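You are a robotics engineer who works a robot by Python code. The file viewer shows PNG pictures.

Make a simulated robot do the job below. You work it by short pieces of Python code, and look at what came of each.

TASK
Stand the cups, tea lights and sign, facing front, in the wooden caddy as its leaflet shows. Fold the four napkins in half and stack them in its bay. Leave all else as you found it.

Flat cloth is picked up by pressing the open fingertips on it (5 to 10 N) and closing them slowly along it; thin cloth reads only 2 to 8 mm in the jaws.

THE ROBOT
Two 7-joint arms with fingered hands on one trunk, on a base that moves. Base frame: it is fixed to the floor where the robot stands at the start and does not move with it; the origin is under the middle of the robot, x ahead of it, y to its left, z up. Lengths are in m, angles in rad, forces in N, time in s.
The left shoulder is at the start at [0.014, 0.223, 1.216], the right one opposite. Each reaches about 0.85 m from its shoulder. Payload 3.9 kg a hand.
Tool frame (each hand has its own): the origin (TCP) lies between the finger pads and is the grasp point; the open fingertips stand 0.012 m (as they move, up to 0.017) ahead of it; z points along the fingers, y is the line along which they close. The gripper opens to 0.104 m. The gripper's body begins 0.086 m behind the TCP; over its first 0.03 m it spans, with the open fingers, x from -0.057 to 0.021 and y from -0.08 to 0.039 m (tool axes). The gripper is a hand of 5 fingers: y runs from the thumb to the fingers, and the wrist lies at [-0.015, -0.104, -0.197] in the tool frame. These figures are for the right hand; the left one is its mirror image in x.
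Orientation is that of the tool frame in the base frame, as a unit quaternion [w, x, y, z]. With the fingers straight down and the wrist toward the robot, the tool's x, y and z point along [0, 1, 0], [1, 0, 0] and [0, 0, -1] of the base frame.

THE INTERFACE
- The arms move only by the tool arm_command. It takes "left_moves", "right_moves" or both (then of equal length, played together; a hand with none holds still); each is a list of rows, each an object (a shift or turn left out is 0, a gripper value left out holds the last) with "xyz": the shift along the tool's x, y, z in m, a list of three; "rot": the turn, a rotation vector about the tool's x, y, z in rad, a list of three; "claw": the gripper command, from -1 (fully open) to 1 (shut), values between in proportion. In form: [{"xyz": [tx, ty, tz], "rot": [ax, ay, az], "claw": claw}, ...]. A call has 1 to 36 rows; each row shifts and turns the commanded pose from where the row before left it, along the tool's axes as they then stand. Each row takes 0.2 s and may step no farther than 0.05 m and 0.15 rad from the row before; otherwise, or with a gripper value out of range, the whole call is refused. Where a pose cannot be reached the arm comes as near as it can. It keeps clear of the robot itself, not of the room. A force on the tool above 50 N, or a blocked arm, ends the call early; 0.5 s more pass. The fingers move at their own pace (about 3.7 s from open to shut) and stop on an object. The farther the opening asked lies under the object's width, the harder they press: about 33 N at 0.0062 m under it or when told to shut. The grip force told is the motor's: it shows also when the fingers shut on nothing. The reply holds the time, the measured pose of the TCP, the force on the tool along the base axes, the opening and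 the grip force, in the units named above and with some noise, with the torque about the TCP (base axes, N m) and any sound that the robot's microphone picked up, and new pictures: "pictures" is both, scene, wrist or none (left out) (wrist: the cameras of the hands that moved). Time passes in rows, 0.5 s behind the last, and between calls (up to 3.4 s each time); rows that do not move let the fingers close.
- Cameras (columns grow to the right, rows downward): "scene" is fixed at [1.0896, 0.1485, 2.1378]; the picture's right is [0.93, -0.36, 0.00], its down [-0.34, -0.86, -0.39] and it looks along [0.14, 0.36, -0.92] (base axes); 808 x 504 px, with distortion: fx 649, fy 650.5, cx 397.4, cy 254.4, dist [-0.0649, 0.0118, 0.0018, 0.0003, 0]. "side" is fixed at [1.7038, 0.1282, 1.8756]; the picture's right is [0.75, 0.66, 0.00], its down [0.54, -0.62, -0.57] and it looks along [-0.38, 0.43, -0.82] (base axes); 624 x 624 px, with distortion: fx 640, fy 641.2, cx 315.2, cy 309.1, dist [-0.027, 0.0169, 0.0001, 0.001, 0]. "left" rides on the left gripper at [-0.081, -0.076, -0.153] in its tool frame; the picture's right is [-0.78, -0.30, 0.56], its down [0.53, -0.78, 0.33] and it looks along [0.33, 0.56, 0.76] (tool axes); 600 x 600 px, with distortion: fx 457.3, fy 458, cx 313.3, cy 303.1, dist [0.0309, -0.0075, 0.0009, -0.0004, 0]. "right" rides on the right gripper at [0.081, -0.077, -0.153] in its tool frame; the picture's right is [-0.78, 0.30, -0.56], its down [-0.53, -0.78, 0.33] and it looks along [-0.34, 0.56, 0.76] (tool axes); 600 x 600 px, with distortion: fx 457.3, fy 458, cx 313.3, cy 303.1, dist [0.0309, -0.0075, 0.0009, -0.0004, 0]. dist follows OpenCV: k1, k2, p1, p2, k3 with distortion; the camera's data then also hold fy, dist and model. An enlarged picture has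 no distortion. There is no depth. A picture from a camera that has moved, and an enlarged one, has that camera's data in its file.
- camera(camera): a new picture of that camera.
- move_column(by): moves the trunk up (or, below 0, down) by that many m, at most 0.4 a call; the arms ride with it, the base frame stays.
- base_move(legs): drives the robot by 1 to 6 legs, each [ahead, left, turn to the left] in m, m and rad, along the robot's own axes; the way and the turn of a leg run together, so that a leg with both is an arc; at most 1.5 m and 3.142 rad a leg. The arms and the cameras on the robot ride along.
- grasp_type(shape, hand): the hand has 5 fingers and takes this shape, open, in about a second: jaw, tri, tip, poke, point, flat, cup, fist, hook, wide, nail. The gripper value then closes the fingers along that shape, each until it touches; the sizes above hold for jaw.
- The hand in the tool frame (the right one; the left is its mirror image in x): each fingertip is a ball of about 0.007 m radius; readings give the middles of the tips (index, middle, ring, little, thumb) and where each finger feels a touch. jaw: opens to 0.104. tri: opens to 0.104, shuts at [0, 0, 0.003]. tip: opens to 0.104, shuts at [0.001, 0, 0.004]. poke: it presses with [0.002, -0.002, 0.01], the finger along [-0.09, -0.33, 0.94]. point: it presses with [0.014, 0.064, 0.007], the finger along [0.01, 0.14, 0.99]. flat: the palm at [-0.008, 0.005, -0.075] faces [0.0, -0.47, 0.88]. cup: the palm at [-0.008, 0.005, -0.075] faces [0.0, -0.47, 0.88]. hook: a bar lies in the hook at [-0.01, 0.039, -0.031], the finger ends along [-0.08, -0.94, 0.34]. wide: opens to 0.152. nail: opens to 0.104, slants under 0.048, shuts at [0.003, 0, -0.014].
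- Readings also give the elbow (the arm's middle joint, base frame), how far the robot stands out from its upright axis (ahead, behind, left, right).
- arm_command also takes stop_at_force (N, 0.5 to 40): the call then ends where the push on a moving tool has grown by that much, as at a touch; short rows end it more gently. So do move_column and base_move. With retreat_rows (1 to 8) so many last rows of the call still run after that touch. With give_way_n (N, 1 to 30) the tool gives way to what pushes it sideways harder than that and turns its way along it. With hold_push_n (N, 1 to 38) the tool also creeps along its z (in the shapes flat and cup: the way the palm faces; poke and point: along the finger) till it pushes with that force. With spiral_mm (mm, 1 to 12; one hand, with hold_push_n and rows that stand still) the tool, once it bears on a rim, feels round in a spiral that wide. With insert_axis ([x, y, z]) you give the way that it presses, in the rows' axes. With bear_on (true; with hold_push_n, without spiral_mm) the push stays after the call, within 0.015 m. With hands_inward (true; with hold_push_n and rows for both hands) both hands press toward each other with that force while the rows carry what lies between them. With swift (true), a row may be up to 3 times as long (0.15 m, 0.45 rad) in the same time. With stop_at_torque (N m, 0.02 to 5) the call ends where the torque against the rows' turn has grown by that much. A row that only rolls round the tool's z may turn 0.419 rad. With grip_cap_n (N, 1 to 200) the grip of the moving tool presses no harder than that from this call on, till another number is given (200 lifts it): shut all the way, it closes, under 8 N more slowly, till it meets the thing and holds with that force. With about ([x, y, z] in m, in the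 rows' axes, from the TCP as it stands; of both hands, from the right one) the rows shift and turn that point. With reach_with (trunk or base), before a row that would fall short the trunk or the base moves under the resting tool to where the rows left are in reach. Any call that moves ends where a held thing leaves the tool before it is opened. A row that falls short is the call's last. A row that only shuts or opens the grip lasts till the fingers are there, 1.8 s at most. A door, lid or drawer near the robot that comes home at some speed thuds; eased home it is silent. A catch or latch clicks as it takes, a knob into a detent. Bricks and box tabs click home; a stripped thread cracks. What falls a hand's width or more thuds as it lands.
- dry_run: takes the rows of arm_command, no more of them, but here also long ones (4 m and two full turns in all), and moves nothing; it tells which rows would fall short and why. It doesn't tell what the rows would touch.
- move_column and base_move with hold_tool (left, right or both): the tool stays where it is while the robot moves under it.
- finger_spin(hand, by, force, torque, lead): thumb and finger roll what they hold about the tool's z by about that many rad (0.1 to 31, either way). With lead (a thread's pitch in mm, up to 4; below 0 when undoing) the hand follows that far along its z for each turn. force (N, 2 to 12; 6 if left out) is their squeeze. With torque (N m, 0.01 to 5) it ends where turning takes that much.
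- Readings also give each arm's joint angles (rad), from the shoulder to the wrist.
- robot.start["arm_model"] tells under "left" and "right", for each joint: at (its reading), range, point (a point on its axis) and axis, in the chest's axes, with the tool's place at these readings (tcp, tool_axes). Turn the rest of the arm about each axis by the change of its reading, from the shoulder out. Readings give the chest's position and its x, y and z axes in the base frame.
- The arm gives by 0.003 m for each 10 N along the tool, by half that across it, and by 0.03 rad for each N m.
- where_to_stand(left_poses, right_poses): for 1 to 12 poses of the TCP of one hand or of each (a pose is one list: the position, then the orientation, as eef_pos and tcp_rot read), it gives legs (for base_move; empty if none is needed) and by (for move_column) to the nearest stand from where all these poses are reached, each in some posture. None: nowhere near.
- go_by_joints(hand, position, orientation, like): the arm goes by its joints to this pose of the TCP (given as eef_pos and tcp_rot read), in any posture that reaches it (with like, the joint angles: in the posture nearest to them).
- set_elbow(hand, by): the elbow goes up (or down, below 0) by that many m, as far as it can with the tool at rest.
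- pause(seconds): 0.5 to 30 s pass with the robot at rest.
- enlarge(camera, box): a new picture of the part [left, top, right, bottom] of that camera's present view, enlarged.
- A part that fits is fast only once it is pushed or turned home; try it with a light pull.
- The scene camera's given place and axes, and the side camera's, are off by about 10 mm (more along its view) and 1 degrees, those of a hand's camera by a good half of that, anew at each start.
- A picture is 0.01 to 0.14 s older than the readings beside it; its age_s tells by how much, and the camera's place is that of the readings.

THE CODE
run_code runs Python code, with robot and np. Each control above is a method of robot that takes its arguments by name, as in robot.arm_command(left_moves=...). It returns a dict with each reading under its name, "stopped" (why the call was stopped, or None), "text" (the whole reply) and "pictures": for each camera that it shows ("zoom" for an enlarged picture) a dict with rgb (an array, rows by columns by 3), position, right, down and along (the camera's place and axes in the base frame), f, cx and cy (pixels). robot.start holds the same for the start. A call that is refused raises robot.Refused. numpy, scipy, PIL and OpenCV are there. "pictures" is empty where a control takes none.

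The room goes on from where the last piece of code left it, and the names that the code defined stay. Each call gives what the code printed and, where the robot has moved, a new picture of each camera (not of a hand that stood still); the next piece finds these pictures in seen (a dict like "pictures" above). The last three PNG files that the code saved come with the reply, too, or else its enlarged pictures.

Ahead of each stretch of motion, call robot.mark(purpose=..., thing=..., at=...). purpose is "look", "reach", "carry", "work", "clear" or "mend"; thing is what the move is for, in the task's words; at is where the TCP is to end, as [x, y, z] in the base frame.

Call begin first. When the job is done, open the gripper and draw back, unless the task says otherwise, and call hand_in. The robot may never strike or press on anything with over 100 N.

Request:
begin()

```text
The code runs in /workdir/runs/start0.
t: 0.0
left_eef_pos: [0.3426, 0.3847, 0.9847]
left_tcp_rot: [0.001, 0.707, 0.707, -0.001]
left_force: [0.0, 0.0, 0.0]
left_ft_torque: [0.0, 0.0, 0.0]
left_opening: 0.1037
left_gripper_force: 0.0
left_shape: jaw
left_fingertips: [[-0.0062, 0.0582, 0.003], [0.011, 0.0588, 0.0038], [0.0281, 0.0601, -0.0002], [0.0436, 0.0569, -0.0189], [-0.0002, -0.0591, 0.0022]]
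left_joint angles: [-0.079, 0.796, 0.468, 2.334, 0.892, -1.665, 0.269]
left_elbow: [0.011, 0.463, 0.993]
right_eef_pos: [0.547, 0.0267, 1.0002]
right_tcp_rot: [-0.001, 0.707, 0.707, -0.001]
right_force: [0.0, 0.0, 0.0]
right_ft_torque: [0.0, 0.0, 0.0]
right_opening: 0.1037
right_gripper_force: 0.0
right_shape: jaw
right_fingertips: [[0.0062, 0.0574, 0.003], [-0.0109, 0.0589, 0.0043], [-0.0284, 0.0588, 0.0002], [-0.043, 0.0563, -0.0182], [0.0001, -0.0593, 0.0019]]
right_joint angles: [1.658, 0.211, -1.724, 1.506, 1.009, -1.293, 1.421]
right_elbow: [0.338, -0.272, 1.237]
trunk travel left (down, up): [-0.331, 0.061]
robot x, y, heading: [0.0029, 0.0003, -0.002]
stands out: [0.62, 0.35, 0.54, 0.34]
chest position: [-0.0249, 0.0021, 1.2164]
chest axes: [[0.9999, 0.0, -0.0155], [0.0, 1.0, -0.0017], [0.0155, 0.0017, 0.9999]]
at 0 s; pictures: scene, right, left, side
```

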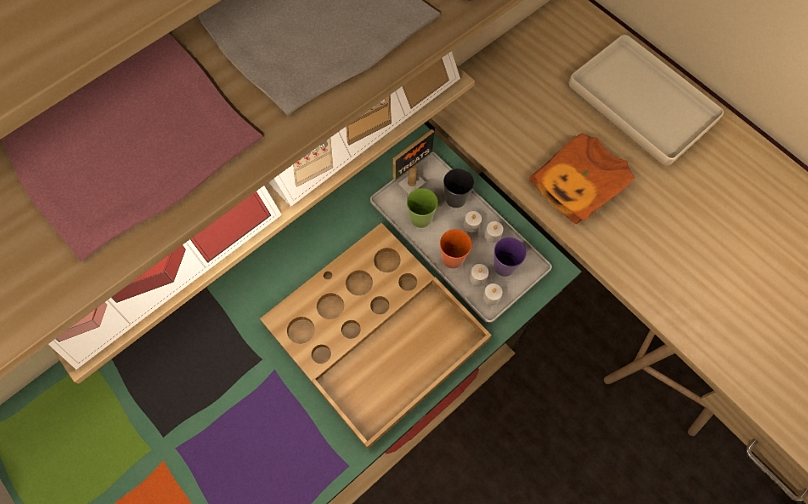

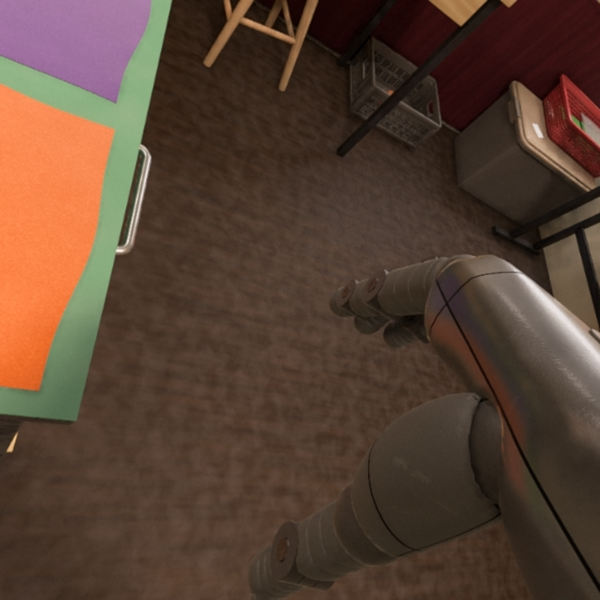

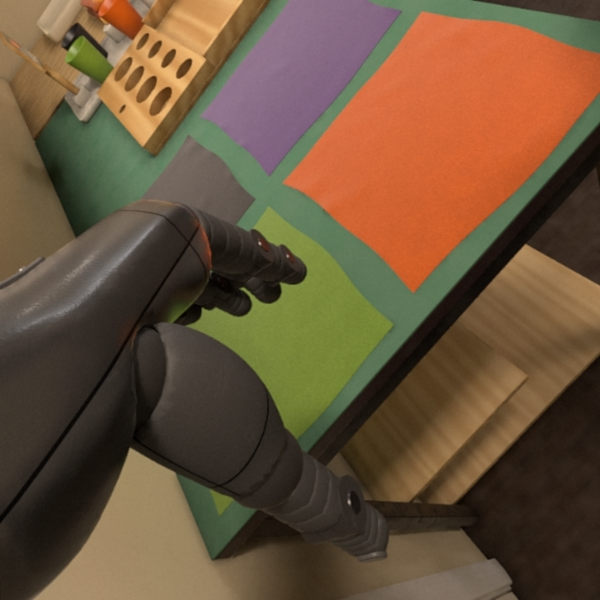

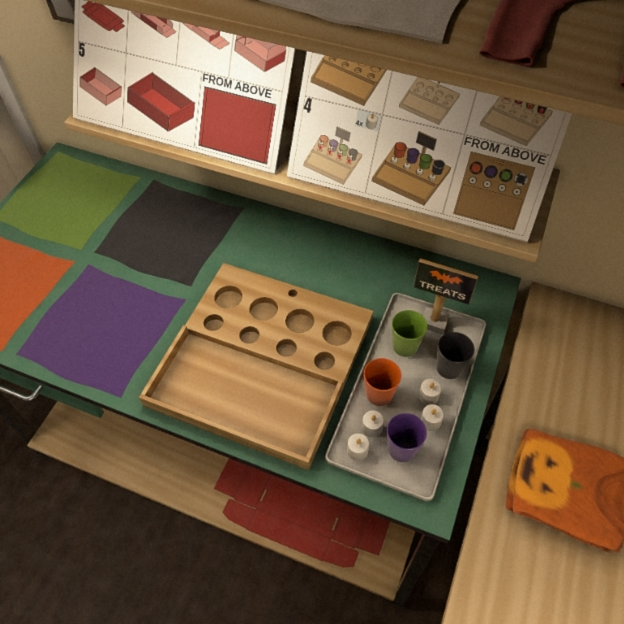

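```python
from PIL import Image
import cv2, json
print(robot.start.keys())
for k,v in robot.start['pictures'].items():
    print(k,{kk:(vv if kk!='rgb' else vv.shape) for kk,vv in v.items()})
r=robot.enlarge(camera='side',box=[280,20,590,260])
Image.fromarray(r['pictures']['zoom']['rgb']).save('a.png')
r=robot.enlarge(camera='side',box=[360,110,560,240])
Image.fromarray(r['pictures']['zoom']['rgb']).save('b.png')
r=robot.enlarge(camera='side',box=[300,240,540,510])
Image.fromarray(r['pictures']['zoom']['rgb']).save('c.png')
print(robot.start['arm_model'])
```

```text
dict_keys(['stopped', 'text', 't', 'left_eef_pos', 'left_tcp_rot', 'left_force', 'left_ft_torque', 'left_opening', 'left_gripper_force', 'left_shape', 'left_fingertips', 'left_joint angles', 'left_elbow', 'right_eef_pos', 'right_tcp_rot', 'right_force', 'right_ft_torque', 'right_opening', 'right_gripper_force', 'right_shape', 'right_fingertips', 'right_joint angles', 'right_elbow', 'trunk travel left (down, up)', 'robot x, y, heading', 'stands out', 'chest position', 'chest axes', 'pictures', 'arm_model'])
scene {'position': array([1.0896, 0.1485, 2.1378]), 'right': array([ 0.9315, -0.3637,  0.    ]), 'down': array([-0.335 , -0.8581, -0.389 ]), 'along': array([ 0.1415,  0.3624, -0.9212]), 'f': 649.0, 'cx': 397.4, 'cy': 254.4, 'fy': 650.5, 'dist': array([-0.0649,  0.0118,  0.0018,  0.0003,  0.    ]), 'model': 'radial', 'age_s': 0.024, 'rgb': (504, 808, 3)}
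right {'position': array([0.4723, 0.1077, 1.1529]), 'right': array([ 0.2958, -0.7758,  0.5574]), 'down': array([-0.778 , -0.5342, -0.3306]), 'along': array([ 0.5543, -0.336 , -0.7616]), 'f': 457.3, 'cx': 313.3, 'cy': 303.1, 'fy': 458.0, 'dist': array([ 0.0309, -0.0075,  0.0009, -0.0004,  0.    ]), 'model': 'radial', 'age_s': 0.017, 'rgb': (600, 600, 3)}
left {'position': array([0.2662, 0.3029, 1.1379]), 'right': array([-0.2968, -0.7771, -0.5549]), 'down': array([-0.7768,  0.5345, -0.3331]), 'along': array([ 0.5555,  0.3322, -0.7623]), 'f': 457.3, 'cx': 313.3, 'cy': 303.1, 'fy': 458.0, 'dist': array([ 0.0309, -0.0075,  0.0009, -0.0004,  0.    ]), 'model': 'radial', 'age_s': 0.021, 'rgb': (600, 600, 3)}
side {'position': array([1.7038, 0.1282, 1.8756]), 'right': array([0.75  , 0.6615, 0.    ]), 'down': array([ 0.5443, -0.6172, -0.5682]), 'along': array([-0.3758,  0.4261, -0.8229]), 'f': 640.0, 'cx': 315.2, 'cy': 309.1, 'fy': 641.2, 'dist': array([-0.027 ,  0.0169,  0.0001,  0.001 ,  0.    ]), 'model': 'radial', 'age_s': 0.04, 'rgb': (624, 624, 3)}
{'left': {'at': [-0.07889, 0.79517, 0.46862, 2.33298, 0.89221, -1.66557, 0.26878], 'range': [[-1.15192, 2.96706], [-0.40143, 2.56563], [-2.56563, 2.56563], [0.03491, 2.51327], [-2.86234, 2.86234], [-2.00713, 2.00713], [-3.00197, 3.00197]], 'point': [[0.0391, 0.1515, 0.0009], [0.0391, 0.221, 0.001], [0.0338, 0.2913, -0.0675], [0.0395, 0.4616, -0.2222], [0.119, 0.4506, -0.1646], [0.2628, 0.396, -0.0282], [0.2966, 0.3961, -0.0716]], 'axis': [[0.0, -1.0, -0.0017], [0.9969, 0.0002, -0.0781], [0.0547, -0.7152, 0.6968], [0.4004, -0.6236, -0.6714], [-0.6994, 0.2654, -0.6636], [-0.2094, -0.9638, -0.1647], [-0.6141, -0.0015, 0.7893]], 'slides': [False, False, False, False, False, False, False], 'tcp': [0.3703, 0.3814, -0.2238], 'tool_axes':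 [[-0.0001, 1.0, 0.0018], [0.9999, 0.0001, 0.0154], [0.0154, 0.0018, -0.9999]]}, 'right': {'at': [1.65824, 0.21084, -1.72386, 1.50604, 1.0081, -1.29294, 1.42122], 'range': [[-1.15192, 2.96706], [-0.40143, 2.56563], [-2.56563, 2.56563], [0.03491, 2.51327], [-2.86234, 2.86234], [-2.00713, 2.00713], [-3.00197, 3.00197]], 'point': [[0.0391, -0.1556, 0.0003], [0.0391, -0.2251, 0.0002], [0.1349, -0.2457, 0.0087], [0.3626, -0.2743, 0.0257], [0.4091, -0.1877, 0.0154], [0.4671, 0.0078, -0.0106], [0.5008, 0.0079, -0.054]], 'axis': [[0.0, -1.0, -0.0017], [0.0881, 0.0017, -0.9961], [0.9741, -0.2093, 0.0858], [-0.0553, 0.1474, 0.9875], [0.282, 0.9511, -0.1262], [0.7807, -0.151, 0.6064], [0.6136, 0.0017, -0.7896]], 'slides': [False, False, False, False, False, False, False], 'tcp': [0.5744, 0.0233, -0.2062], 'tool_axes': [[0.0006, 1.0, 0.0026], [0.9999, -0.0006, 0.0149], [0.0149, 0.0026, -0.9999]]}}
at 0 s; pictures: a.png, b.png, c.png
```

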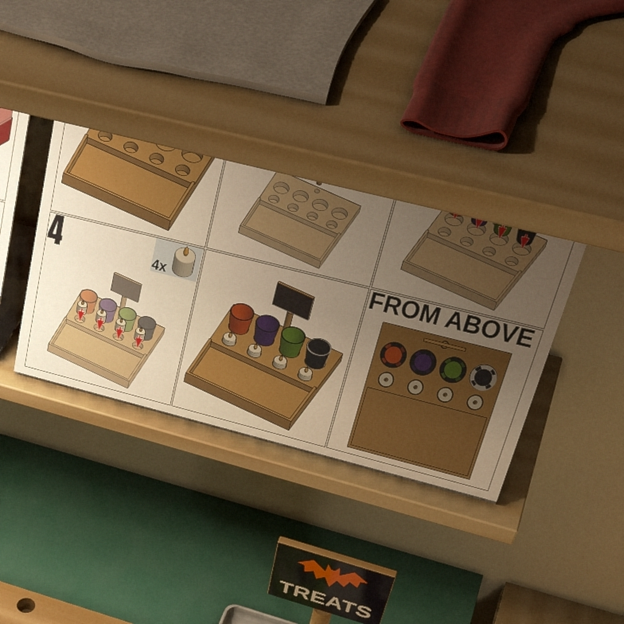

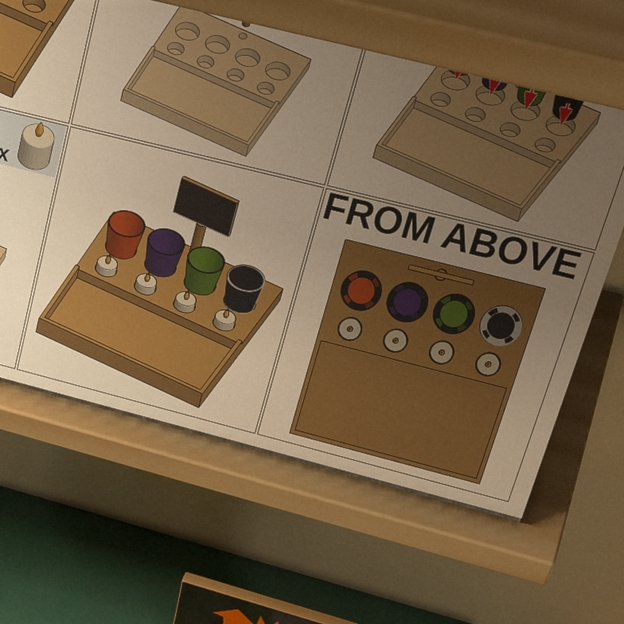

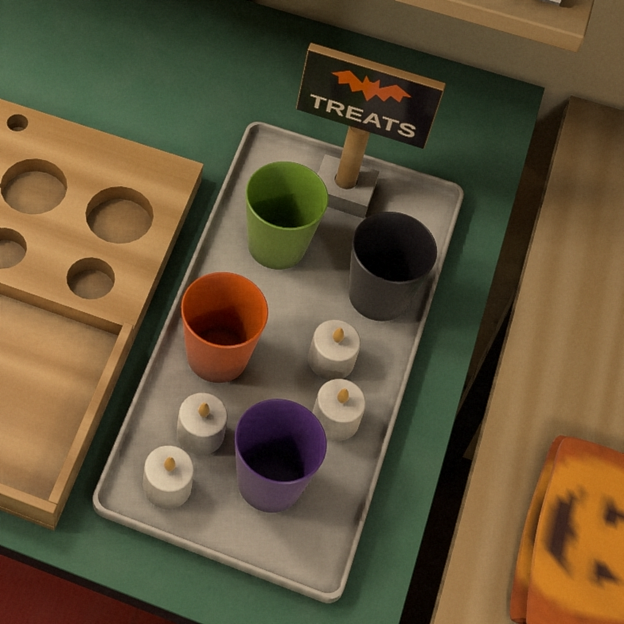

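```python
def zoom(cam,box,name):
    r=robot.enlarge(camera=cam,box=box)
    p=r['pictures']['zoom']
    Image.fromarray(p['rgb']).save(name)
    return p
Z={}
Z['sc_tray']=zoom('scene',[350,110,590,340],'a.png')
Z['sc_caddy']=zoom('scene',[250,210,500,460],'b.png')
Z['sc_leaf']=zoom('scene',[260,30,490,220],'c.png')
for k,v in Z.items(): print(k,{kk:(vv if kk!='rgb' else vv.shape) for kk,vv in v.items()})
```

```text
sc_tray {'position': array([1.0896, 0.1485, 2.1378]), 'right': array([ 0.9315, -0.3637,  0.    ]), 'down': array([-0.335 , -0.8581, -0.389 ]), 'along': array([ 0.1415,  0.3624, -0.9212]), 'f': 1420.6, 'cx': 243.3, 'cy': 318.7, 'age_s': 0.024, 'rgb': (507, 808, 3)}
sc_caddy {'position': array([1.0896, 0.1485, 2.1378]), 'right': array([ 0.9315, -0.3637,  0.    ]), 'down': array([-0.335 , -0.8581, -0.389 ]), 'along': array([ 0.1415,  0.3624, -0.9212]), 'f': 1308.3, 'cx': 449.7, 'cy': 89.8, 'age_s': 0.024, 'rgb': (507, 808, 3)}
sc_leaf {'position': array([1.0896, 0.1485, 2.1378]), 'right': array([ 0.9315, -0.3637,  0.    ]), 'down': array([-0.335 , -0.8581, -0.389 ]), 'along': array([ 0.1415,  0.3624, -0.9212]), 'f': 1708.7, 'cx': 463.9, 'cy': 596.9, 'age_s': 0.024, 'rgb': (507, 808, 3)}
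at 0 s; pictures: a.png, b.png, c.png
```

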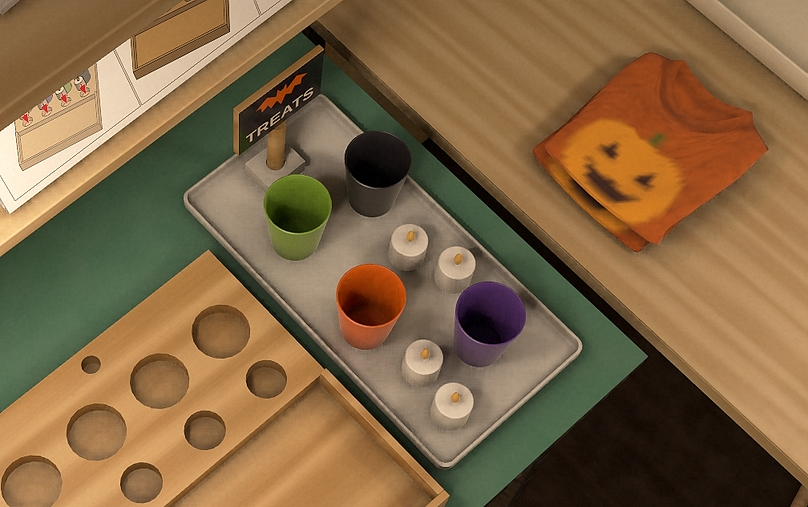

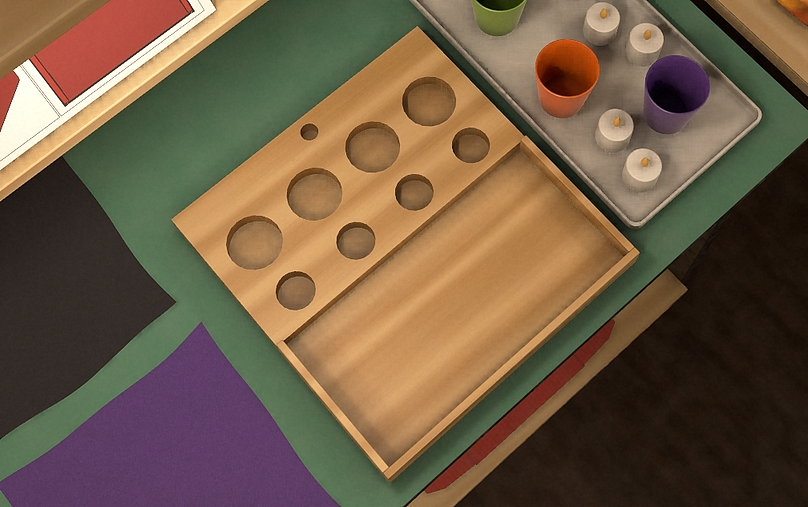

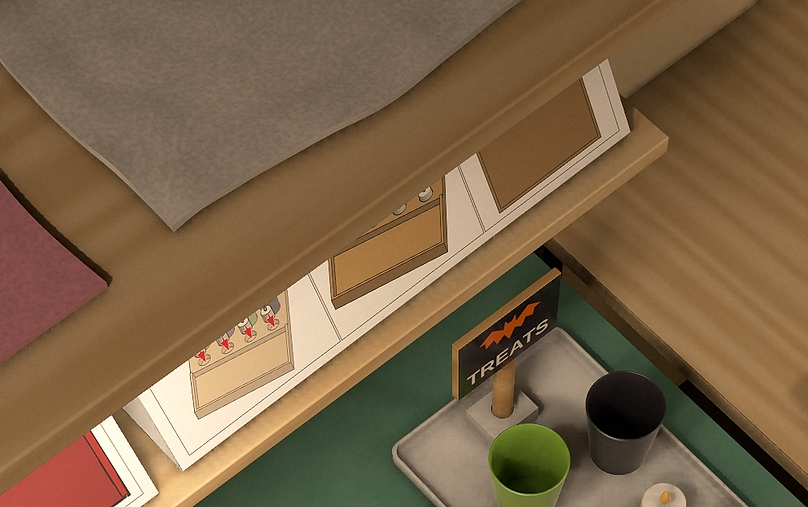

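```python
from scipy.spatial.transform import Rotation as Rot
from scipy.optimize import least_squares
np.set_printoptions(precision=4,suppress=True,linewidth=160)
def camR(p): return np.array([p['right'],p['down'],p['along']])
def camK(p): return np.array([[p['f'],0,p['cx']],[0,p.get('fy',p['f']),p['cy']],[0,0,1.]])
def camD(p): return np.array(p.get('dist',np.zeros(5)),float)
def nrm(p,uv):
    return cv2.undistortPoints(np.array(uv,float).reshape(-1,1,2),camK(p),camD(p)).reshape(-1,2)
def ray(p,uv):
    n=nrm(p,uv)[0]; d=camR(p).T@np.array([n[0],n[1],1.]); return np.array(p['position']),d/np.linalg.norm(d)
def proj(p,X):
    X=np.array(X,float).reshape(-1,3)
    c=(X-p['position'])@camR(p).T
    uv,_=cv2.projectPoints(c,np.zeros(3),np.zeros(3),camK(p),camD(p))
    return uv.reshape(-1,2)
def onz(p,uv,z):
    o,d=ray(p,uv); return o+d*(z-o[2])/d[2]
def tri(obs):
    A=np.zeros((3,3));b=np.zeros(3);rs=[]
    for p,uv in obs:
        o,d=ray(p,uv);M=np.eye(3)-np.outer(d,d);A+=M;b+=M@o;rs.append((o,M))
    X=np.linalg.solve(A,b)
    return X,max(np.linalg.norm(M@(X-o)) for o,M in rs)
S0=robot.start['pictures']
sc,sd=S0['scene'],S0['side']
pts={'cad_BL':((261,319),(222,264)),'cad_BR':((382,223),(373,311)),'cad_FR':((491,336),(309,461)),'cad_FL':((367,444),(141,398)),
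'signhole':((327.5,275),(292,293)),'h1':((300.5,330),(228,297)),'h4':((387,260),(337,333)),'tableFR':((580,271),(447,541)),
'purpleBR':((275,371),(186,299)),'purpleFR':((349,466),(123,395)),'blackFR':((262,359),(192,285)),'purpleBL':((176,448),(90,265)),'blackFL':((163,437),(95,251)),
'greenFR':((150,449),(81,249)),'orangeBR':((163,461),(72,261)),'ledgeR':((474,82),(541,249)),'ledgeL':((76,380),(65,123))}
for k,(a,b) in pts.items():
    X,e=tri([(sc,a),(sd,b)]);print(k,X,round(e,4))
Z['sd_caddy']=zoom('side',[130,240,390,480],'a.png')
Z['sd_nap']=zoom('side',[0,130,270,410],'b.png')
Z['sc_nap']=zoom('scene',[0,270,380,504],'c.png')
```

```text
cad_BL [0.9639 0.6542 0.7689] 0.0013
cad_BR [1.2947 0.7728 0.775 ] 0.0013
cad_FR [1.4156 0.4335 0.7901] 0.0042
cad_FL [1.0893 0.3198 0.7781] 0.0026
signhole [1.1344 0.6979 0.7706] 0.0009
h1 [1.0377 0.6    0.7678] 0.0021
h4 [1.2726 0.6828 0.7727] 0.0014
tableFR [1.6787 0.5    0.7524] 0.0021
purpleBR [0.9562 0.5442 0.7403] 0.0051
purpleFR [1.04   0.3009 0.747 ] 0.0077
blackFR [0.9371 0.5797 0.7394] 0.0044
purpleBL [0.7075 0.4673 0.7246] 0.0059
blackFL [0.6889 0.498  0.7318] 0.0062
greenFR [0.6552 0.4831 0.7274] 0.0046
orangeBR [0.6785 0.4456 0.7381] 0.0033
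ledgeR [1.5353 0.8652 1.0783] 0.0054
ledgeL [0.6599 0.562  1.0492] 0.0013
at 0 s; pictures: a.png, b.png, c.png
```

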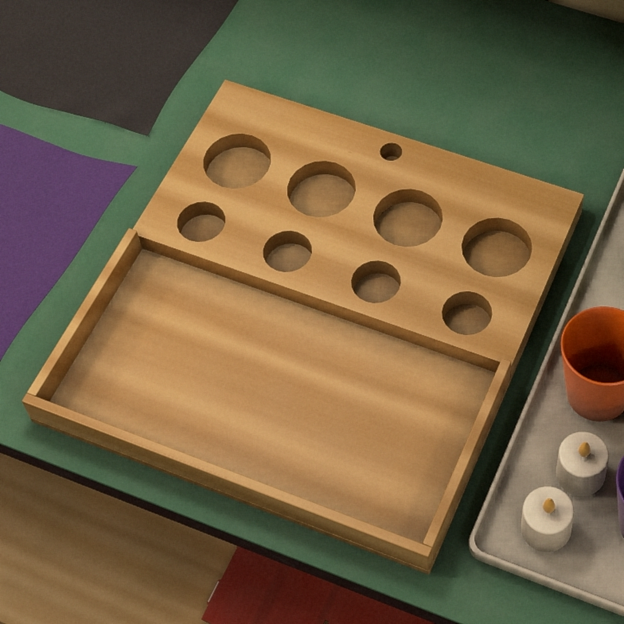

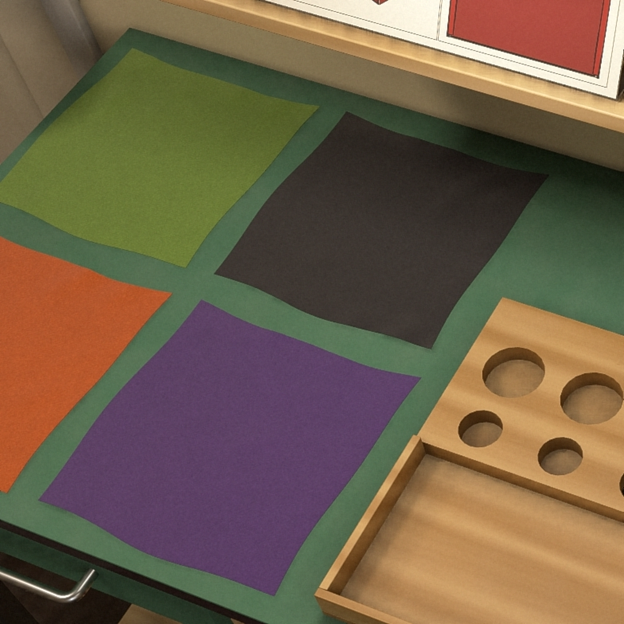

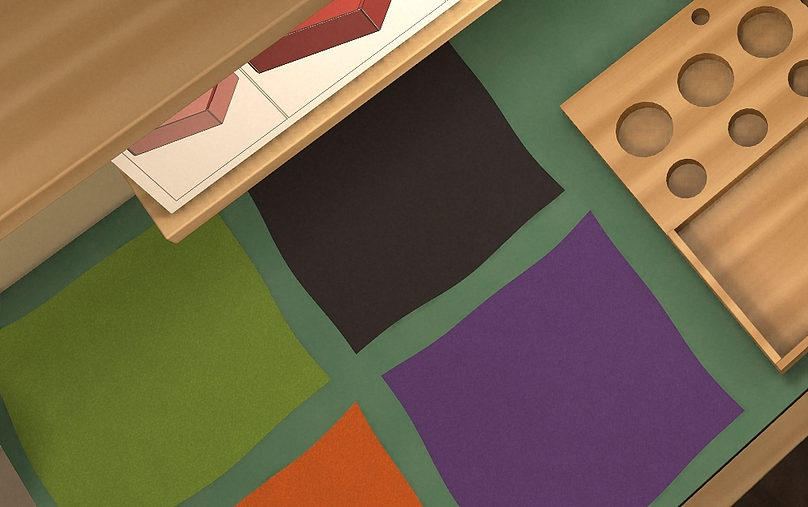

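```python
Z['l_caddy']=zoom('left',[0,0,290,200],'a.png')
Z['l_nap']=zoom('left',[170,0,470,340],'b.png')
Z['r_nap']=zoom('right',[0,0,260,460],'c.png')
```

```text
at 0 s; pictures: a.png, b.png, c.png
```

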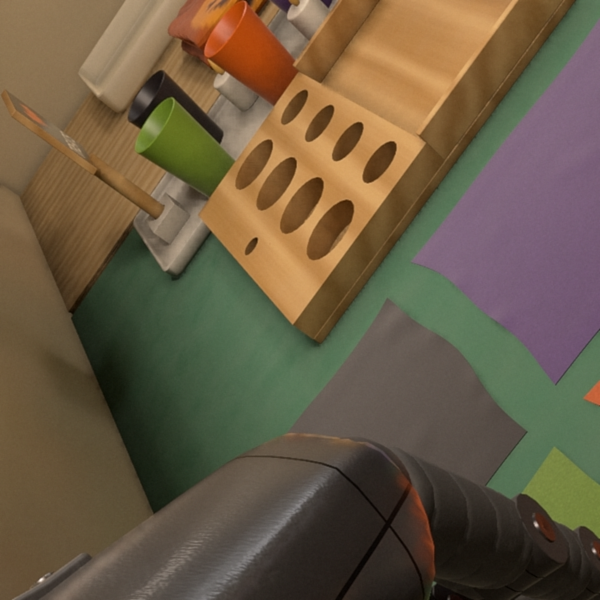

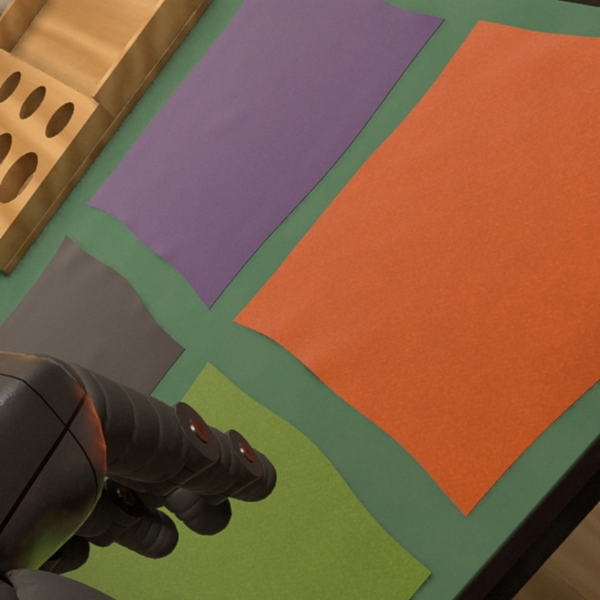

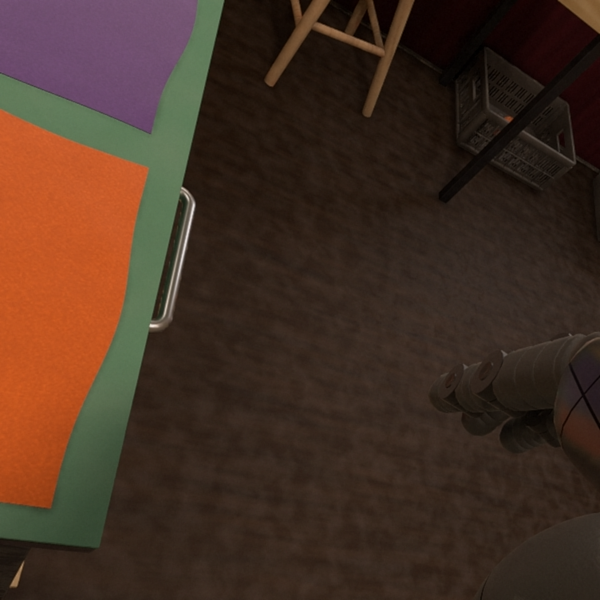

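```python
def Rq(q): return Rot.from_quat([q[1],q[2],q[3],q[0]]).as_matrix()
def qR(R):
    q=Rot.from_matrix(R).as_quat(); return [q[3],q[0],q[1],q[2]]
# camera corrections: rotvec (camera axes), shift (camera axes)
COR={c:np.zeros(6) for c in ['scene','side','left','right']}
def fix(p,cam,cor=None):
    c=COR[cam] if cor is None else cor
    R=camR(p); U,_,Vt=np.linalg.svd(R); R=U@Vt
    q=dict(p); R2=Rot.from_rotvec(c[:3]).as_matrix()@R
    q['right'],q['down'],q['along']=R2; q['position']=np.array(p['position'])+R.T@c[3:]
    return q
OBS=[]
def add(p,cam,d,s=1.0):
    for k,uv in d.items(): OBS.append((p,cam,k,np.array(uv,float),s))
add(Z['sc_nap'],'scene',dict(blackFR=(565,190),blackFL=(356,353),purpleBR=(591,210),purpleBL=(381,376),purpleFR=(744,410),greenFR=(330,380),orangeBR=(357,402),cad_BL=(560,106)))
add(Z['sd_nap'],'side',dict(greenBL=(133,48),greenBR=(319,106),greenFR=(186,267),blackBL=(346,112),blackBR=(549,175),blackFR=(432,348),blackFL=(214,273),purpleBL=(201,300),purpleBR=(420,377),purpleFR=(276,595),purpleFL=(38,500),orangeBR=(171,293),orangeFR=(7,492),tableBL=(130,28),cad_BL=(503,298)))
add(Z['l_nap'],'left',dict(purpleBR=(87,205),purpleBL=(210,309),purpleFL=(445,19),orangeBR=(233,321),orangeFR=(479,20),orangeBL=(467,516),blackFR=(66,236),blackFL=(185,349),greenFR=(207,362),greenFL=(431,573)))
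add(Z['l_caddy'],'left',dict(cad_BL=(295,324),cad_BR=(200,214),h1=(330,229),h2=(302,205),h3=(277,183),h4=(254,164),t1=(380,162),t2=(348,141),t3=(320,123),t4=(294,106),signhole=(251,246)))
add(Z['r_nap'],'right',dict(purpleFL=(152,133),orangeFR=(149,168),orangeFL=(52,508),tableFL=(100,548)))
add(Z['sc_caddy'],'scene',dict(cad_BL=(172,220),cad_BR=(417,27),signhole=(309.5,131.5),h1=(254.5,242.5),h2=(314.5,194),h3=(372.5,147),h4=(429.5,101.5),t1=(295.5,290.5),t2=(356,241),t3=(414.5,192),t4=(471,145),cad_FR=(639,253),cad_FL=(388,477)))
add(Z['sd_caddy'],'side',dict(cad_BL=(226,80),cad_BR=(583,195),signhole=(391,151.5),h1=(237.5,160.5),h2=(321.5,188.5),h3=(408,217.5),h4=(496.5,247),t1=(201.5,221.5),t2=(287.5,251),t3=(376,281.5),t4=(467,313),cad_FL=(23,401),cad_FR=(430,557)))
add(Z['sc_tray'],'scene',dict(tableFR=(647,356)))
add(sd,'side',dict(tableFR=(447,541),ledgeR=(541,249),ledgeL=(65,123),tableBR=(520,278)))
add(sc,'scene',dict(ledgeR=(474,82),ledgeL=(76,380)))
def plane_of(k):
    if k[:3] in('bla','pur','gre','ora') and k[-2:] in('FR','FL','BL','BR'): return 'nap'
    if k.startswith('table'): return 'tab'
    if k in('cad_BL','cad_BR','signhole','h1','h2','h3','h4','t1','t2','t3','t4'): return 'cad'
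    if k in('cad_FL','cad_FR'): return 'wall'
    if k.startswith('ledge'): return 'ledge'
PT={};PL=dict(nap=0.74,tab=0.74,cad=0.775,wall=0.78,ledge=1.06)
EXTRA=[]
def bundle(verbose=True):
    names=sorted({o[2] for o in OBS}); cams=list(COR); pls=list(PL)
    for n in names:
        if n not in PT:
            ob=[(fix(o[0],o[1]),o[3]) for o in OBS if o[2]==n]
            PT[n]=onz(*ob[0],PL[plane_of(n)]) if plane_of(n) else tri(ob)[0]
    x0=np.concatenate([COR[c] for c in cams]+[[PL[k] for k in pls]]+[PT[n] for n in names])
    groups={}
    for o in OBS: groups.setdefault(id(o[0]),[]).append(o)
    def unpack(x):
        return {c:x[6*i:6*i+6] for i,c in enumerate(cams)},{k:x[24+i] for i,k in enumerate(pls)},{n:x[24+len(pls)+3*i:24+len(pls)+3*i+3] for i,n in enumerate(names)}
    def res(x,rep=False):
        C,L,P=unpack(x); r=[]
        for g in groups.values():
            q=fix(g[0][0],g[0][1],C[g[0][1]])
            e=proj(q,[P[o[2]] for o in g])-np.array([o[3] for o in g])
            r.append((e/np.array([[o[4]] for o in g])).ravel())
            if rep:
                for o,ee in zip(g,e):
                    if np.linalg.norm(ee)>2.2*o[4]: print('  resid',o[1],o[2],ee)
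        for c in cams:
            s=1 if c in('scene','side') else .55
            r.append(C[c][:3]/(0.012*s)); r.append(C[c][3:]/(np.array([.007,.007,.012])*s))
        r.append([(P[n][2]-L[plane_of(n)])/(0.0015 if plane_of(n)=='nap' else 0.0003) for n in names if plane_of(n)])
        r.append([(L['nap']-L['tab']-0.002)/0.001])
        for f in EXTRA: r.append(f(C,L,P))
        return np.concatenate(r)
    s=least_squares(res,x0,loss='soft_l1',f_scale=2,x_scale=0.01)
    C,L,P=unpack(s.x); COR.update(C);PL.update(L);PT.update(P)
    res(s.x,True)
    if verbose:
        print('rms',np.sqrt(np.mean(s.fun**2)));print(COR,PL)
bundle()
for n in PT: print(n,PT[n])
```

```text
resid side ledgeR [-0.9534  2.2443]
  resid scene ledgeR [-0.6124 -4.411 ]
rms 0.5639800050734262
{'scene': array([ 0.    , -0.0108, -0.0123, -0.0014,  0.0004,  0.0167]), 'side': array([-0.003 ,  0.0068, -0.0103,  0.0018,  0.0035, -0.0048]), 'left': array([-0.0067,  0.0108,  0.0012,  0.0043,  0.001 , -0.0083]), 'right': array([-0.0058,  0.0014, -0.0019, -0.0005, -0.0049, -0.0042])} {'nap': np.float64(0.7816040660407189), 'tab': np.float64(0.7796823148006643), 'cad': np.float64(0.8073386657411278), 'wall': np.float64(0.8140215731433226), 'ledge': np.float64(1.0919709394581967)}
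blackBL [0.6447 0.7216 0.7816]
blackBR [0.8817 0.7995 0.7816]
blackFL [0.7203 0.4835 0.7817]
blackFR [0.9573 0.5623 0.7817]
cad_BL [0.9819 0.6388 0.8073]
cad_BR [1.3022 0.7498 0.8072]
cad_FL [1.0969 0.3104 0.814 ]
cad_FR [1.4184 0.4219 0.814 ]
greenBL [0.3786 0.6311 0.7816]
greenBR [0.6147 0.7084 0.7816]
greenFL [0.4567 0.3912 0.7816]
greenFR [0.692  0.4693 0.7825]
h1 [1.0542 0.5831 0.8074]
h2 [1.1296 0.6094 0.8074]
h3 [1.2053 0.6356 0.8073]
h4 [1.2809 0.6619 0.8073]
ledgeL [0.6964 0.5466 1.092 ]
ledgeR [1.5404 0.8477 1.092 ]
orangeBL [0.4735 0.3615 0.7816]
orangeBR [0.7094 0.4395 0.7821]
orangeFL [0.5513 0.1208 0.7816]
orangeFR [0.7853 0.1998 0.7818]
purpleBL [0.7376 0.4536 0.7813]
purpleBR [0.9743 0.5321 0.7809]
purpleFL [0.8136 0.2138 0.7813]
purpleFR [1.0514 0.2931 0.7811]
signhole [1.1484 0.6777 0.8074]
t1 [1.0763 0.5189 0.8073]
t2 [1.152  0.5451 0.8073]
t3 [1.2277 0.5716 0.8073]
t4 [1.3036 0.5979 0.8074]
tableBL [0.3451 0.6503 0.7797]
tableBR [1.4785 1.0406 0.7797]
tableFL [0.5439 0.0884 0.7797]
tableFR [1.6754 0.4836 0.7797]
at 0 s; pictures: none, as the robot has not moved
```

```python
Z['sd_sign']=zoom('side',[385,250,495,385],'a.png')
Z['sc_sign']=zoom('scene',[380,125,490,235],'b.png')
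Z['sd_tea']=zoom('side',[335,350,455,470],'c.png')
```

```text
at 0 s; pictures: a.png, b.png, c.png
```

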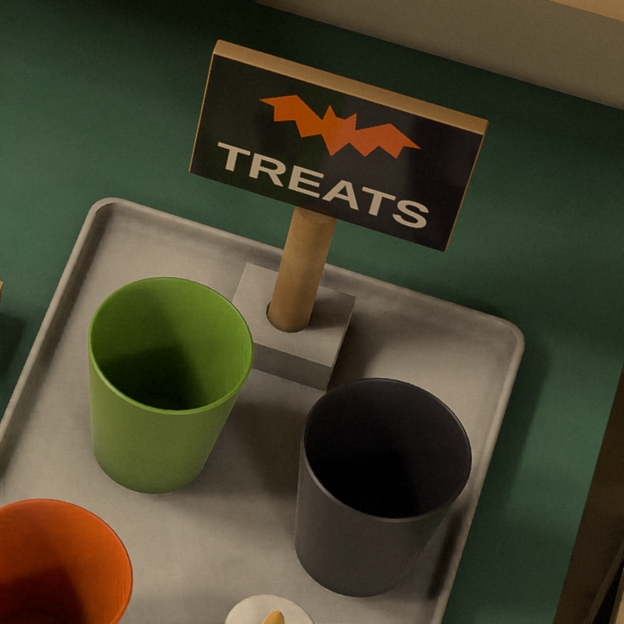

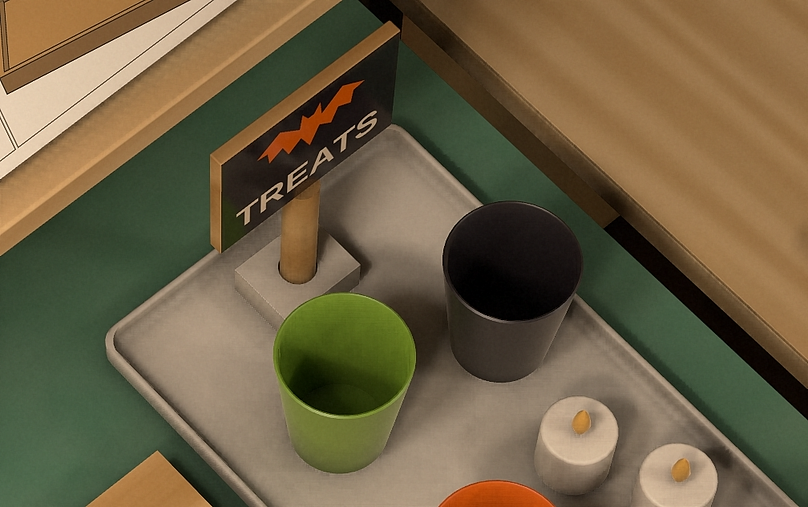

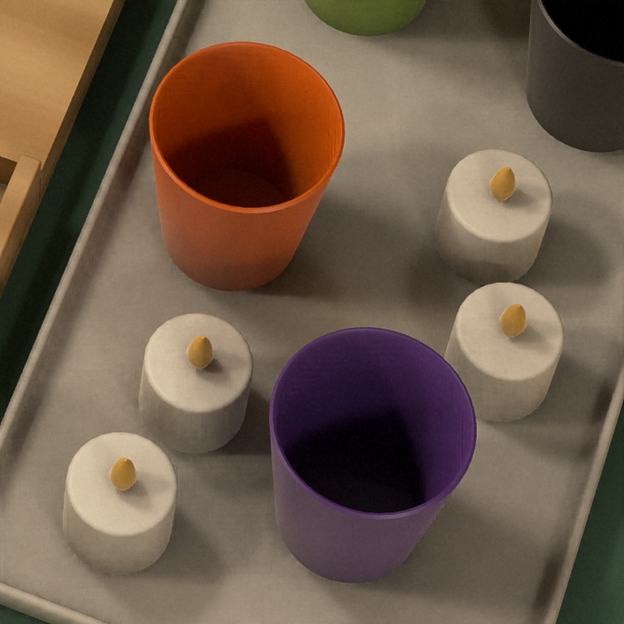

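```python
Z['sc_tea']=zoom('scene',[425,205,545,310],'a.png')
Z['l_sign']=zoom('left',[0,0,150,130],'b.png')
Z['sd_shelf']=zoom('side',[0,0,624,300],'c.png')
```

```text
at 0 s; pictures: a.png, b.png, c.png
```

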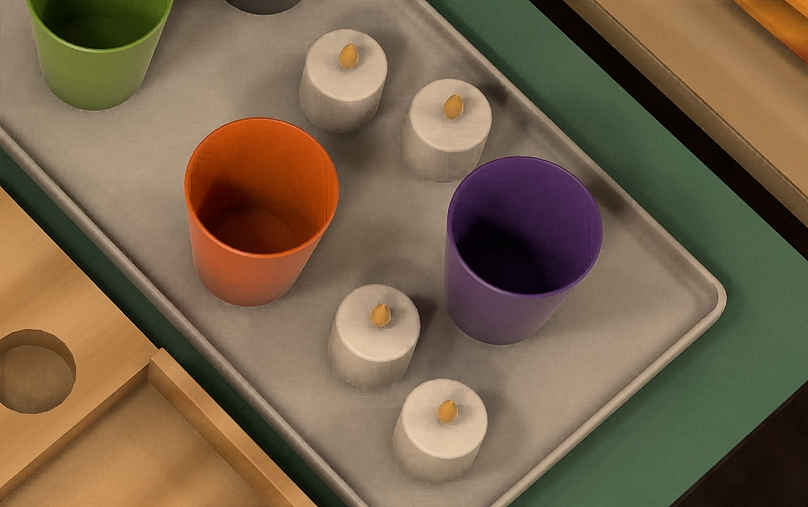

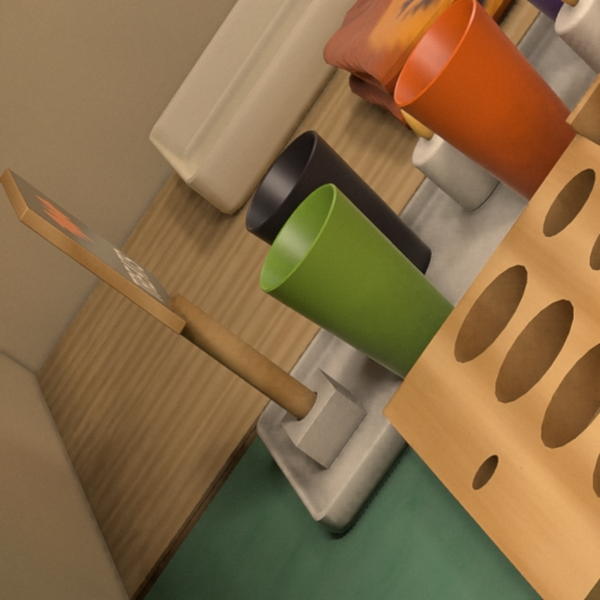

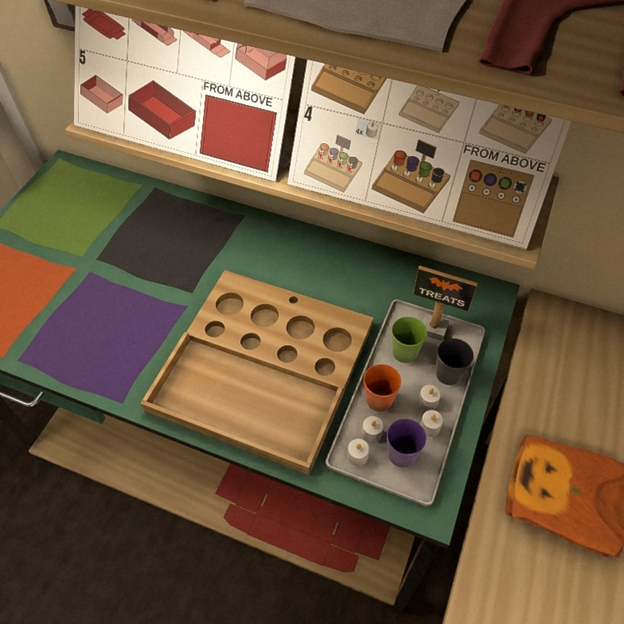

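```python
add(Z['sd_sign'],'side',dict(cG=(171,345),cK=(386,451),sTFL=(213,54),sTBL=(219,40),sTFR=(484,135),sTBR=(488,120),sBFL=(189,172),sBFR=(446,251),stand=(289,316),stBL=(247,263)),2)
add(Z['sc_sign'],'scene',dict(cG=(345,354),cK=(513,261),sTFL=(221,164),sTBL=(210,153),sTFR=(400,30),sTBR=(389,20),sBFL=(221,254),sBFR=(391,122),stand=(297,270),stBL=(234,270)),2)
add(Z['l_sign'],'left',dict(cG=(298,238),cK=(282,182),cO=(436,52),sTFL=(28,208),sTBL=(21,221),sTFR=(8,169),sBFL=(187,323)),2)
add(Z['sd_tea'],'side',dict(cO=(247,127),cP=(373,423),lA=(499,195),lB=(508,330),lC=(198,360),lD=(122,482)),2)
add(Z['sc_tea'],'scene',dict(cO=(262,186),cP=(525,225),lA=(347,65),lB=(451,115),lC=(378,322),lD=(444,417)),2)
OBS[:]=[o for o in OBS if o[2]!='ledgeR']
bundle()
ANG=np.arctan2(*(PT['tableFR']-PT['tableFL'])[[1,0]]);print(np.degrees(ANG))
U=np.array([np.cos(ANG),np.sin(ANG),0]);V=np.array([-np.sin(ANG),np.cos(ANG),0]);ZZ=np.array([0,0,1.])
O=PT['tableFL']*[1,1,0]
RT=np.array([U,V,ZZ]).T
def T(X): return (np.array(X)-O)@RT
def B(x): return np.array(x)@RT.T+O
for n in sorted(PT): print(n,PT[n],T(PT[n]))
# shelf front edge: planes through both cameras
def edge_line(o1,o2):
    N=[];d=[]
    for p,(a,b) in (o1,o2):
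        o,d1=ray(p,a);_,d2=ray(p,b);n=np.cross(d1,d2);N.append(n@RT);d.append(n@(o-O))
    for u in (0.3,0.9):
        print(u,np.linalg.solve(np.array(N)[:,1:],np.array(d)-np.array(N)[:,0]*u))
edge_line((fix(sc,'scene'),((0,379),(548,0))),(fix(sd,'side'),((100,3),(623,124))))
```

```text
rms 0.38904762894775136
{'scene': array([-0.0055, -0.0103, -0.0124,  0.0017,  0.005 ,  0.0178]), 'side': array([ 0.001 ,  0.0028, -0.0086,  0.0021, -0.0005, -0.0093]), 'left': array([-0.006 ,  0.0114,  0.0019,  0.004 ,  0.0016, -0.0061]), 'right': array([-0.0062,  0.0017, -0.0019, -0.0007, -0.0052, -0.0045])} {'nap': np.float64(0.7782552982294682), 'tab': np.float64(0.7762370792751602), 'cad': np.float64(0.8045566617610739), 'wall': np.float64(0.8111801667076385), 'ledge': np.float64(1.0872971369805458)}
19.314913769648907
blackBL [0.6485 0.7247 0.7783] [0.3084 0.5658 0.7783]
blackBR [0.8852 0.8034 0.7783] [0.5577 0.5618 0.7783]
blackFL [0.7234 0.4862 0.7782] [0.3001 0.3159 0.7782]
blackFR [0.9606 0.5654 0.7786] [0.5502 0.3122 0.7786]
cG [1.3994 0.7437 0.8593] [1.0232 0.3353 0.8593]
cK [1.4949 0.76   0.8584] [1.1188 0.3191 0.8584]
cO [1.4263 0.6247 0.8587] [1.0093 0.2142 0.8587]
cP [1.5258 0.5637 0.8597] [1.083  0.1236 0.8597]
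cad_BL [0.9853 0.6421 0.8045] [0.5988 0.3765 0.8045]
cad_BR [1.3064 0.754  0.8045] [0.9389 0.3758 0.8045]
cad_FL [1.1002 0.3126 0.8112] [0.5983 0.0274 0.8112]
cad_FR [1.4226 0.4247 0.8112] [0.9396 0.0266 0.8112]
greenBL [0.3835 0.6334 0.7783] [0.0281 0.5673 0.7783]
greenBR [0.6186 0.7113 0.7783] [0.2757 0.563  0.7783]
greenFL [0.4585 0.3932 0.7783] [0.0193 0.3158 0.7783]
greenFR [0.695  0.4719 0.7789] [0.2686 0.3119 0.7789]
h1 [1.0576 0.5863 0.8047] [0.6486 0.2998 0.8047]
h2 [1.1332 0.6127 0.8046] [0.7287 0.2998 0.8046]
h3 [1.2091 0.6391 0.8046] [0.809  0.2996 0.8046]
h4 [1.2849 0.6656 0.8045] [0.8894 0.2995 0.8045]
lA [1.4999 0.6823 0.8167] [1.0977 0.2442 0.8167]
lB [1.5331 0.6404 0.8178] [1.1153 0.1936 0.8178]
lC [1.4583 0.5602 0.8182] [1.0181 0.1426 0.8182]
lD [1.4664 0.5083 0.8171] [1.0086 0.091  0.8171]
ledgeL [0.6976 0.5491 1.0873] [0.2966 0.3838 1.0873]
ledgeR [1.5404 0.8477 1.092 ] [1.1907 0.3868 1.092 ]
orangeBL [0.4754 0.3633 0.7783] [0.0254 0.282  0.7783]
orangeBR [0.7125 0.4421 0.7785] [0.2753 0.2779 0.7785]
orangeFL [0.5521 0.1215 0.7783] [0.0179 0.0284 0.7783]
orangeFR [0.7884 0.2013 0.7785] [0.2672 0.0256 0.7785]
purpleBL [0.7407 0.4562 0.7778] [0.3065 0.2819 0.7778]
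purpleBR [0.9777 0.5351 0.7777] [0.5563 0.2779 0.7777]
purpleFL [0.8167 0.2154 0.7782] [0.2986 0.0295 0.7782]
purpleFR [1.0548 0.2953 0.7779] [0.5497 0.0262 0.7779]
sBFL [1.3603 0.8048 0.8822] [1.0066 0.4059 0.8822]
sBFR [1.4644 0.8412 0.8822] [1.1169 0.4058 0.8822]
sTBL [1.3582 0.8123 0.9614] [1.0071 0.4136 0.9614]
sTBR [1.4615 0.8477 0.9618] [1.1163 0.4129 0.9618]
sTFL [1.3606 0.8049 0.9617] [1.0069 0.4059 0.9617]
sTFR [1.4642 0.841  0.9612] [1.1166 0.4057 0.9612]
signhole [1.1521 0.6813 0.8046] [0.7692 0.3582 0.8046]
stBL [1.3809 0.8371 0.7994] [1.0367 0.4296 0.7994]
stand [1.411  0.8264 0.7979] [1.0615 0.4096 0.7979]
t1 [1.0797 0.5218 0.8045] [0.6482 0.2317 0.8045]
t2 [1.1556 0.5482 0.8046] [0.7285 0.2314 0.8046]
t3 [1.2315 0.5748 0.8045] [0.809  0.2315 0.8045]
t4 [1.3076 0.6013 0.8046] [0.8895 0.2314 0.8046]
tableBL [0.3501 0.6526 0.7762] [0.0029 0.5964 0.7762]
tableBR [1.4839 1.048  0.7762] [1.2036 0.5945 0.7762]
tableFL [0.5447 0.0888 0.7762] [0.     0.     0.7762]
tableFR [1.6807 0.487  0.7762] [ 1.2038 -0.      0.7762]
0.3 [0.2649 1.4447]
0.9 [0.2356 1.4653]
at 0 s; pictures: none, as the robot has not moved
```

```python
from scipy.ndimage import map_coordinates, gaussian_filter
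def circ(c,r,n=72,a0=0,a1=2*np.pi):
    a=np.linspace(a0,a1,n,endpoint=False); return np.array(c)+r*np.c_[np.cos(a),np.sin(a),0*a]
def edges(q,c,r,w=5,n=72,a0=0,a1=2*np.pi,sig=0.8):
    P=circ(c,r,n,a0,a1); uv=proj(q,P); uv2=proj(q,circ(c,r,n,a0+.01,a1+.01))
    t=uv2-uv;t/=np.linalg.norm(t,axis=1)[:,None];nn=np.c_[t[:,1],-t[:,0]]
    img=gaussian_filter(q['rgb'].astype(float),(sig,sig,0)); s=np.arange(-w,w+.01,.25); out=[]
    for u,m in zip(uv,nn):
        L=u+s[:,None]*m
        if L.min()<1 or L[:,0].max()>img.shape[1]-2 or L[:,1].max()>img.shape[0]-2: continue
        v=np.stack([map_coordinates(img[...,k],[L[:,1],L[:,0]],order=1) for k in range(3)],1)
        g=np.linalg.norm(v[4:]-v[:-4],axis=1); i=g.argmax()
        if 0<i<len(g)-1 and g[i]>3: out.append(L[i+2])
    return np.array(out)
def fitcirc(qs,c,r,z=None,w=5,fixr=False,**k):
    c=np.array(c,float)
    for it,ww in enumerate((w,w*.7,max(2,w*.5))):
        E=[edges(q,c,r,ww,**k) for q in qs]
        Dd=[]
        for q,e in zip(qs,E):
            n=nrm(q,e);Dd.append(np.c_[n,np.ones(len(n))]@camR(q))
        def res(x):
            zz=x[2] if z is None else z; o=[]
            for q,d in zip(qs,Dd):
                P=q['position']+d*((zz-q['position'][2])/d[:,2])[:,None]
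                o.append(np.linalg.norm(P[:,:2]-x[:2],axis=1)-(r if fixr else x[3]))
            return np.concatenate(o+[[(x[2]-c[2])*1e-3,(x[3]-r)*1e-3]])
        s=least_squares(res,np.r_[c,r],loss='cauchy',f_scale=.0003,x_scale=.001)
        c=s.x[:3].copy(); 
        if not fixr: r=s.x[3]
        if z is not None:c[2]=z
    return c,r,np.median(abs(s.fun))
F={k:fix(v,{'sc':'scene','sd':'side','l':'left','r':'right'}[k.split('_')[0]]) for k,v in Z.items()}
CIR={}
for n,ks,r0 in [('cG',['sd_sign','sc_sign','l_sign'],.032),('cK',['sd_sign','sc_sign'],.032),('cO',['sd_tea','sc_tea'],.032),('cP',['sd_tea','sc_tea'],.032)]+[(n,['sd_tea','sc_tea'],.0185) for n in('lA','lB','lC','lD')]+[(n,['sd_caddy','sc_caddy','l_caddy'],r) for n,r in [('h1',.028),('h2',.028),('h3',.028),('h4',.028),('t1',.02),('t2',.02),('t3',.02),('t4',.02),('signhole',.0095)]]:
    c,r,e=fitcirc([F[k] for k in ks],PT[n],r0);CIR[n]=(c,r);print(n,T(c),round(r,4),round(e,5))
def draw(q,curves,name,scale=1,col=(0,255,255)):
    im=cv2.resize(np.ascontiguousarray(q['rgb']),None,fx=scale,fy=scale,interpolation=cv2.INTER_CUBIC)
    for c in curves:
        uv=(proj(q,c)+.5)*scale-.5
        for u in uv:
            if np.all(abs(u)<5000): cv2.circle(im,(int(round(u[0])),int(round(u[1]))),1,col,-1)
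    Image.fromarray(im).save(name)
cv=[]
for n in('cG','cK','cO','cP'):
    c,r=CIR[n];cv+=[circ(c,r,40),circ([c[0],c[1],0.780],0.024,40)]
for n in('lA','lB','lC','lD'):
    c,r=CIR[n];cv+=[circ(c,r,30),circ([c[0],c[1],0.780],0.019,30)]
draw(F['sd_tea'],cv,'a.png',1.5)
draw(F['l_sign'],cv,'b.png',1.5)
Z['sd_holes']=zoom('side',[250,275,360,380],'c.png');F['sd_holes']=fix(Z['sd_holes'],'side')
cv=[]
for n in('h2','h3','h4','t2','t3','t4','signhole'):
    c,r=CIR[n];cv+=[circ(c,r,30),circ(c-[0,0,.02],r,30)]
draw(F['sd_holes'],cv,'c.png',1.5)
```

```text
cG [1.0227 0.3362 0.8598] 0.0332 0.00027
cK [1.1182 0.3191 0.861 ] 0.0333 0.00017
cO [1.0087 0.2139 0.8624] 0.0331 0.0002
cP [1.0823 0.124  0.8621] 0.0331 0.00022
lA [1.0975 0.2441 0.817 ] 0.0186 0.00012
lB [1.1155 0.194  0.8171] 0.0187 0.00011
lC [1.0181 0.1425 0.8173] 0.0186 0.00011
lD [1.0083 0.0905 0.8173] 0.0187 9e-05
h1 [0.6482 0.3    0.8055] 0.0292 0.00026
h2 [0.7286 0.3001 0.8053] 0.0292 0.00027
h3 [0.8088 0.2999 0.8052] 0.0292 0.00028
h4 [0.8892 0.3    0.805 ] 0.0292 0.0003
t1 [0.648  0.2318 0.8053] 0.0202 0.00026
t2 [0.7283 0.2318 0.8052] 0.0202 0.00025
t3 [0.8087 0.2318 0.8049] 0.0202 0.00026
t4 [0.8891 0.2318 0.8047] 0.0203 0.00027
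signhole [0.7688 0.3582 0.8054] 0.0095 0.0003
at 0 s; pictures: a.png, b.png, c.png
```

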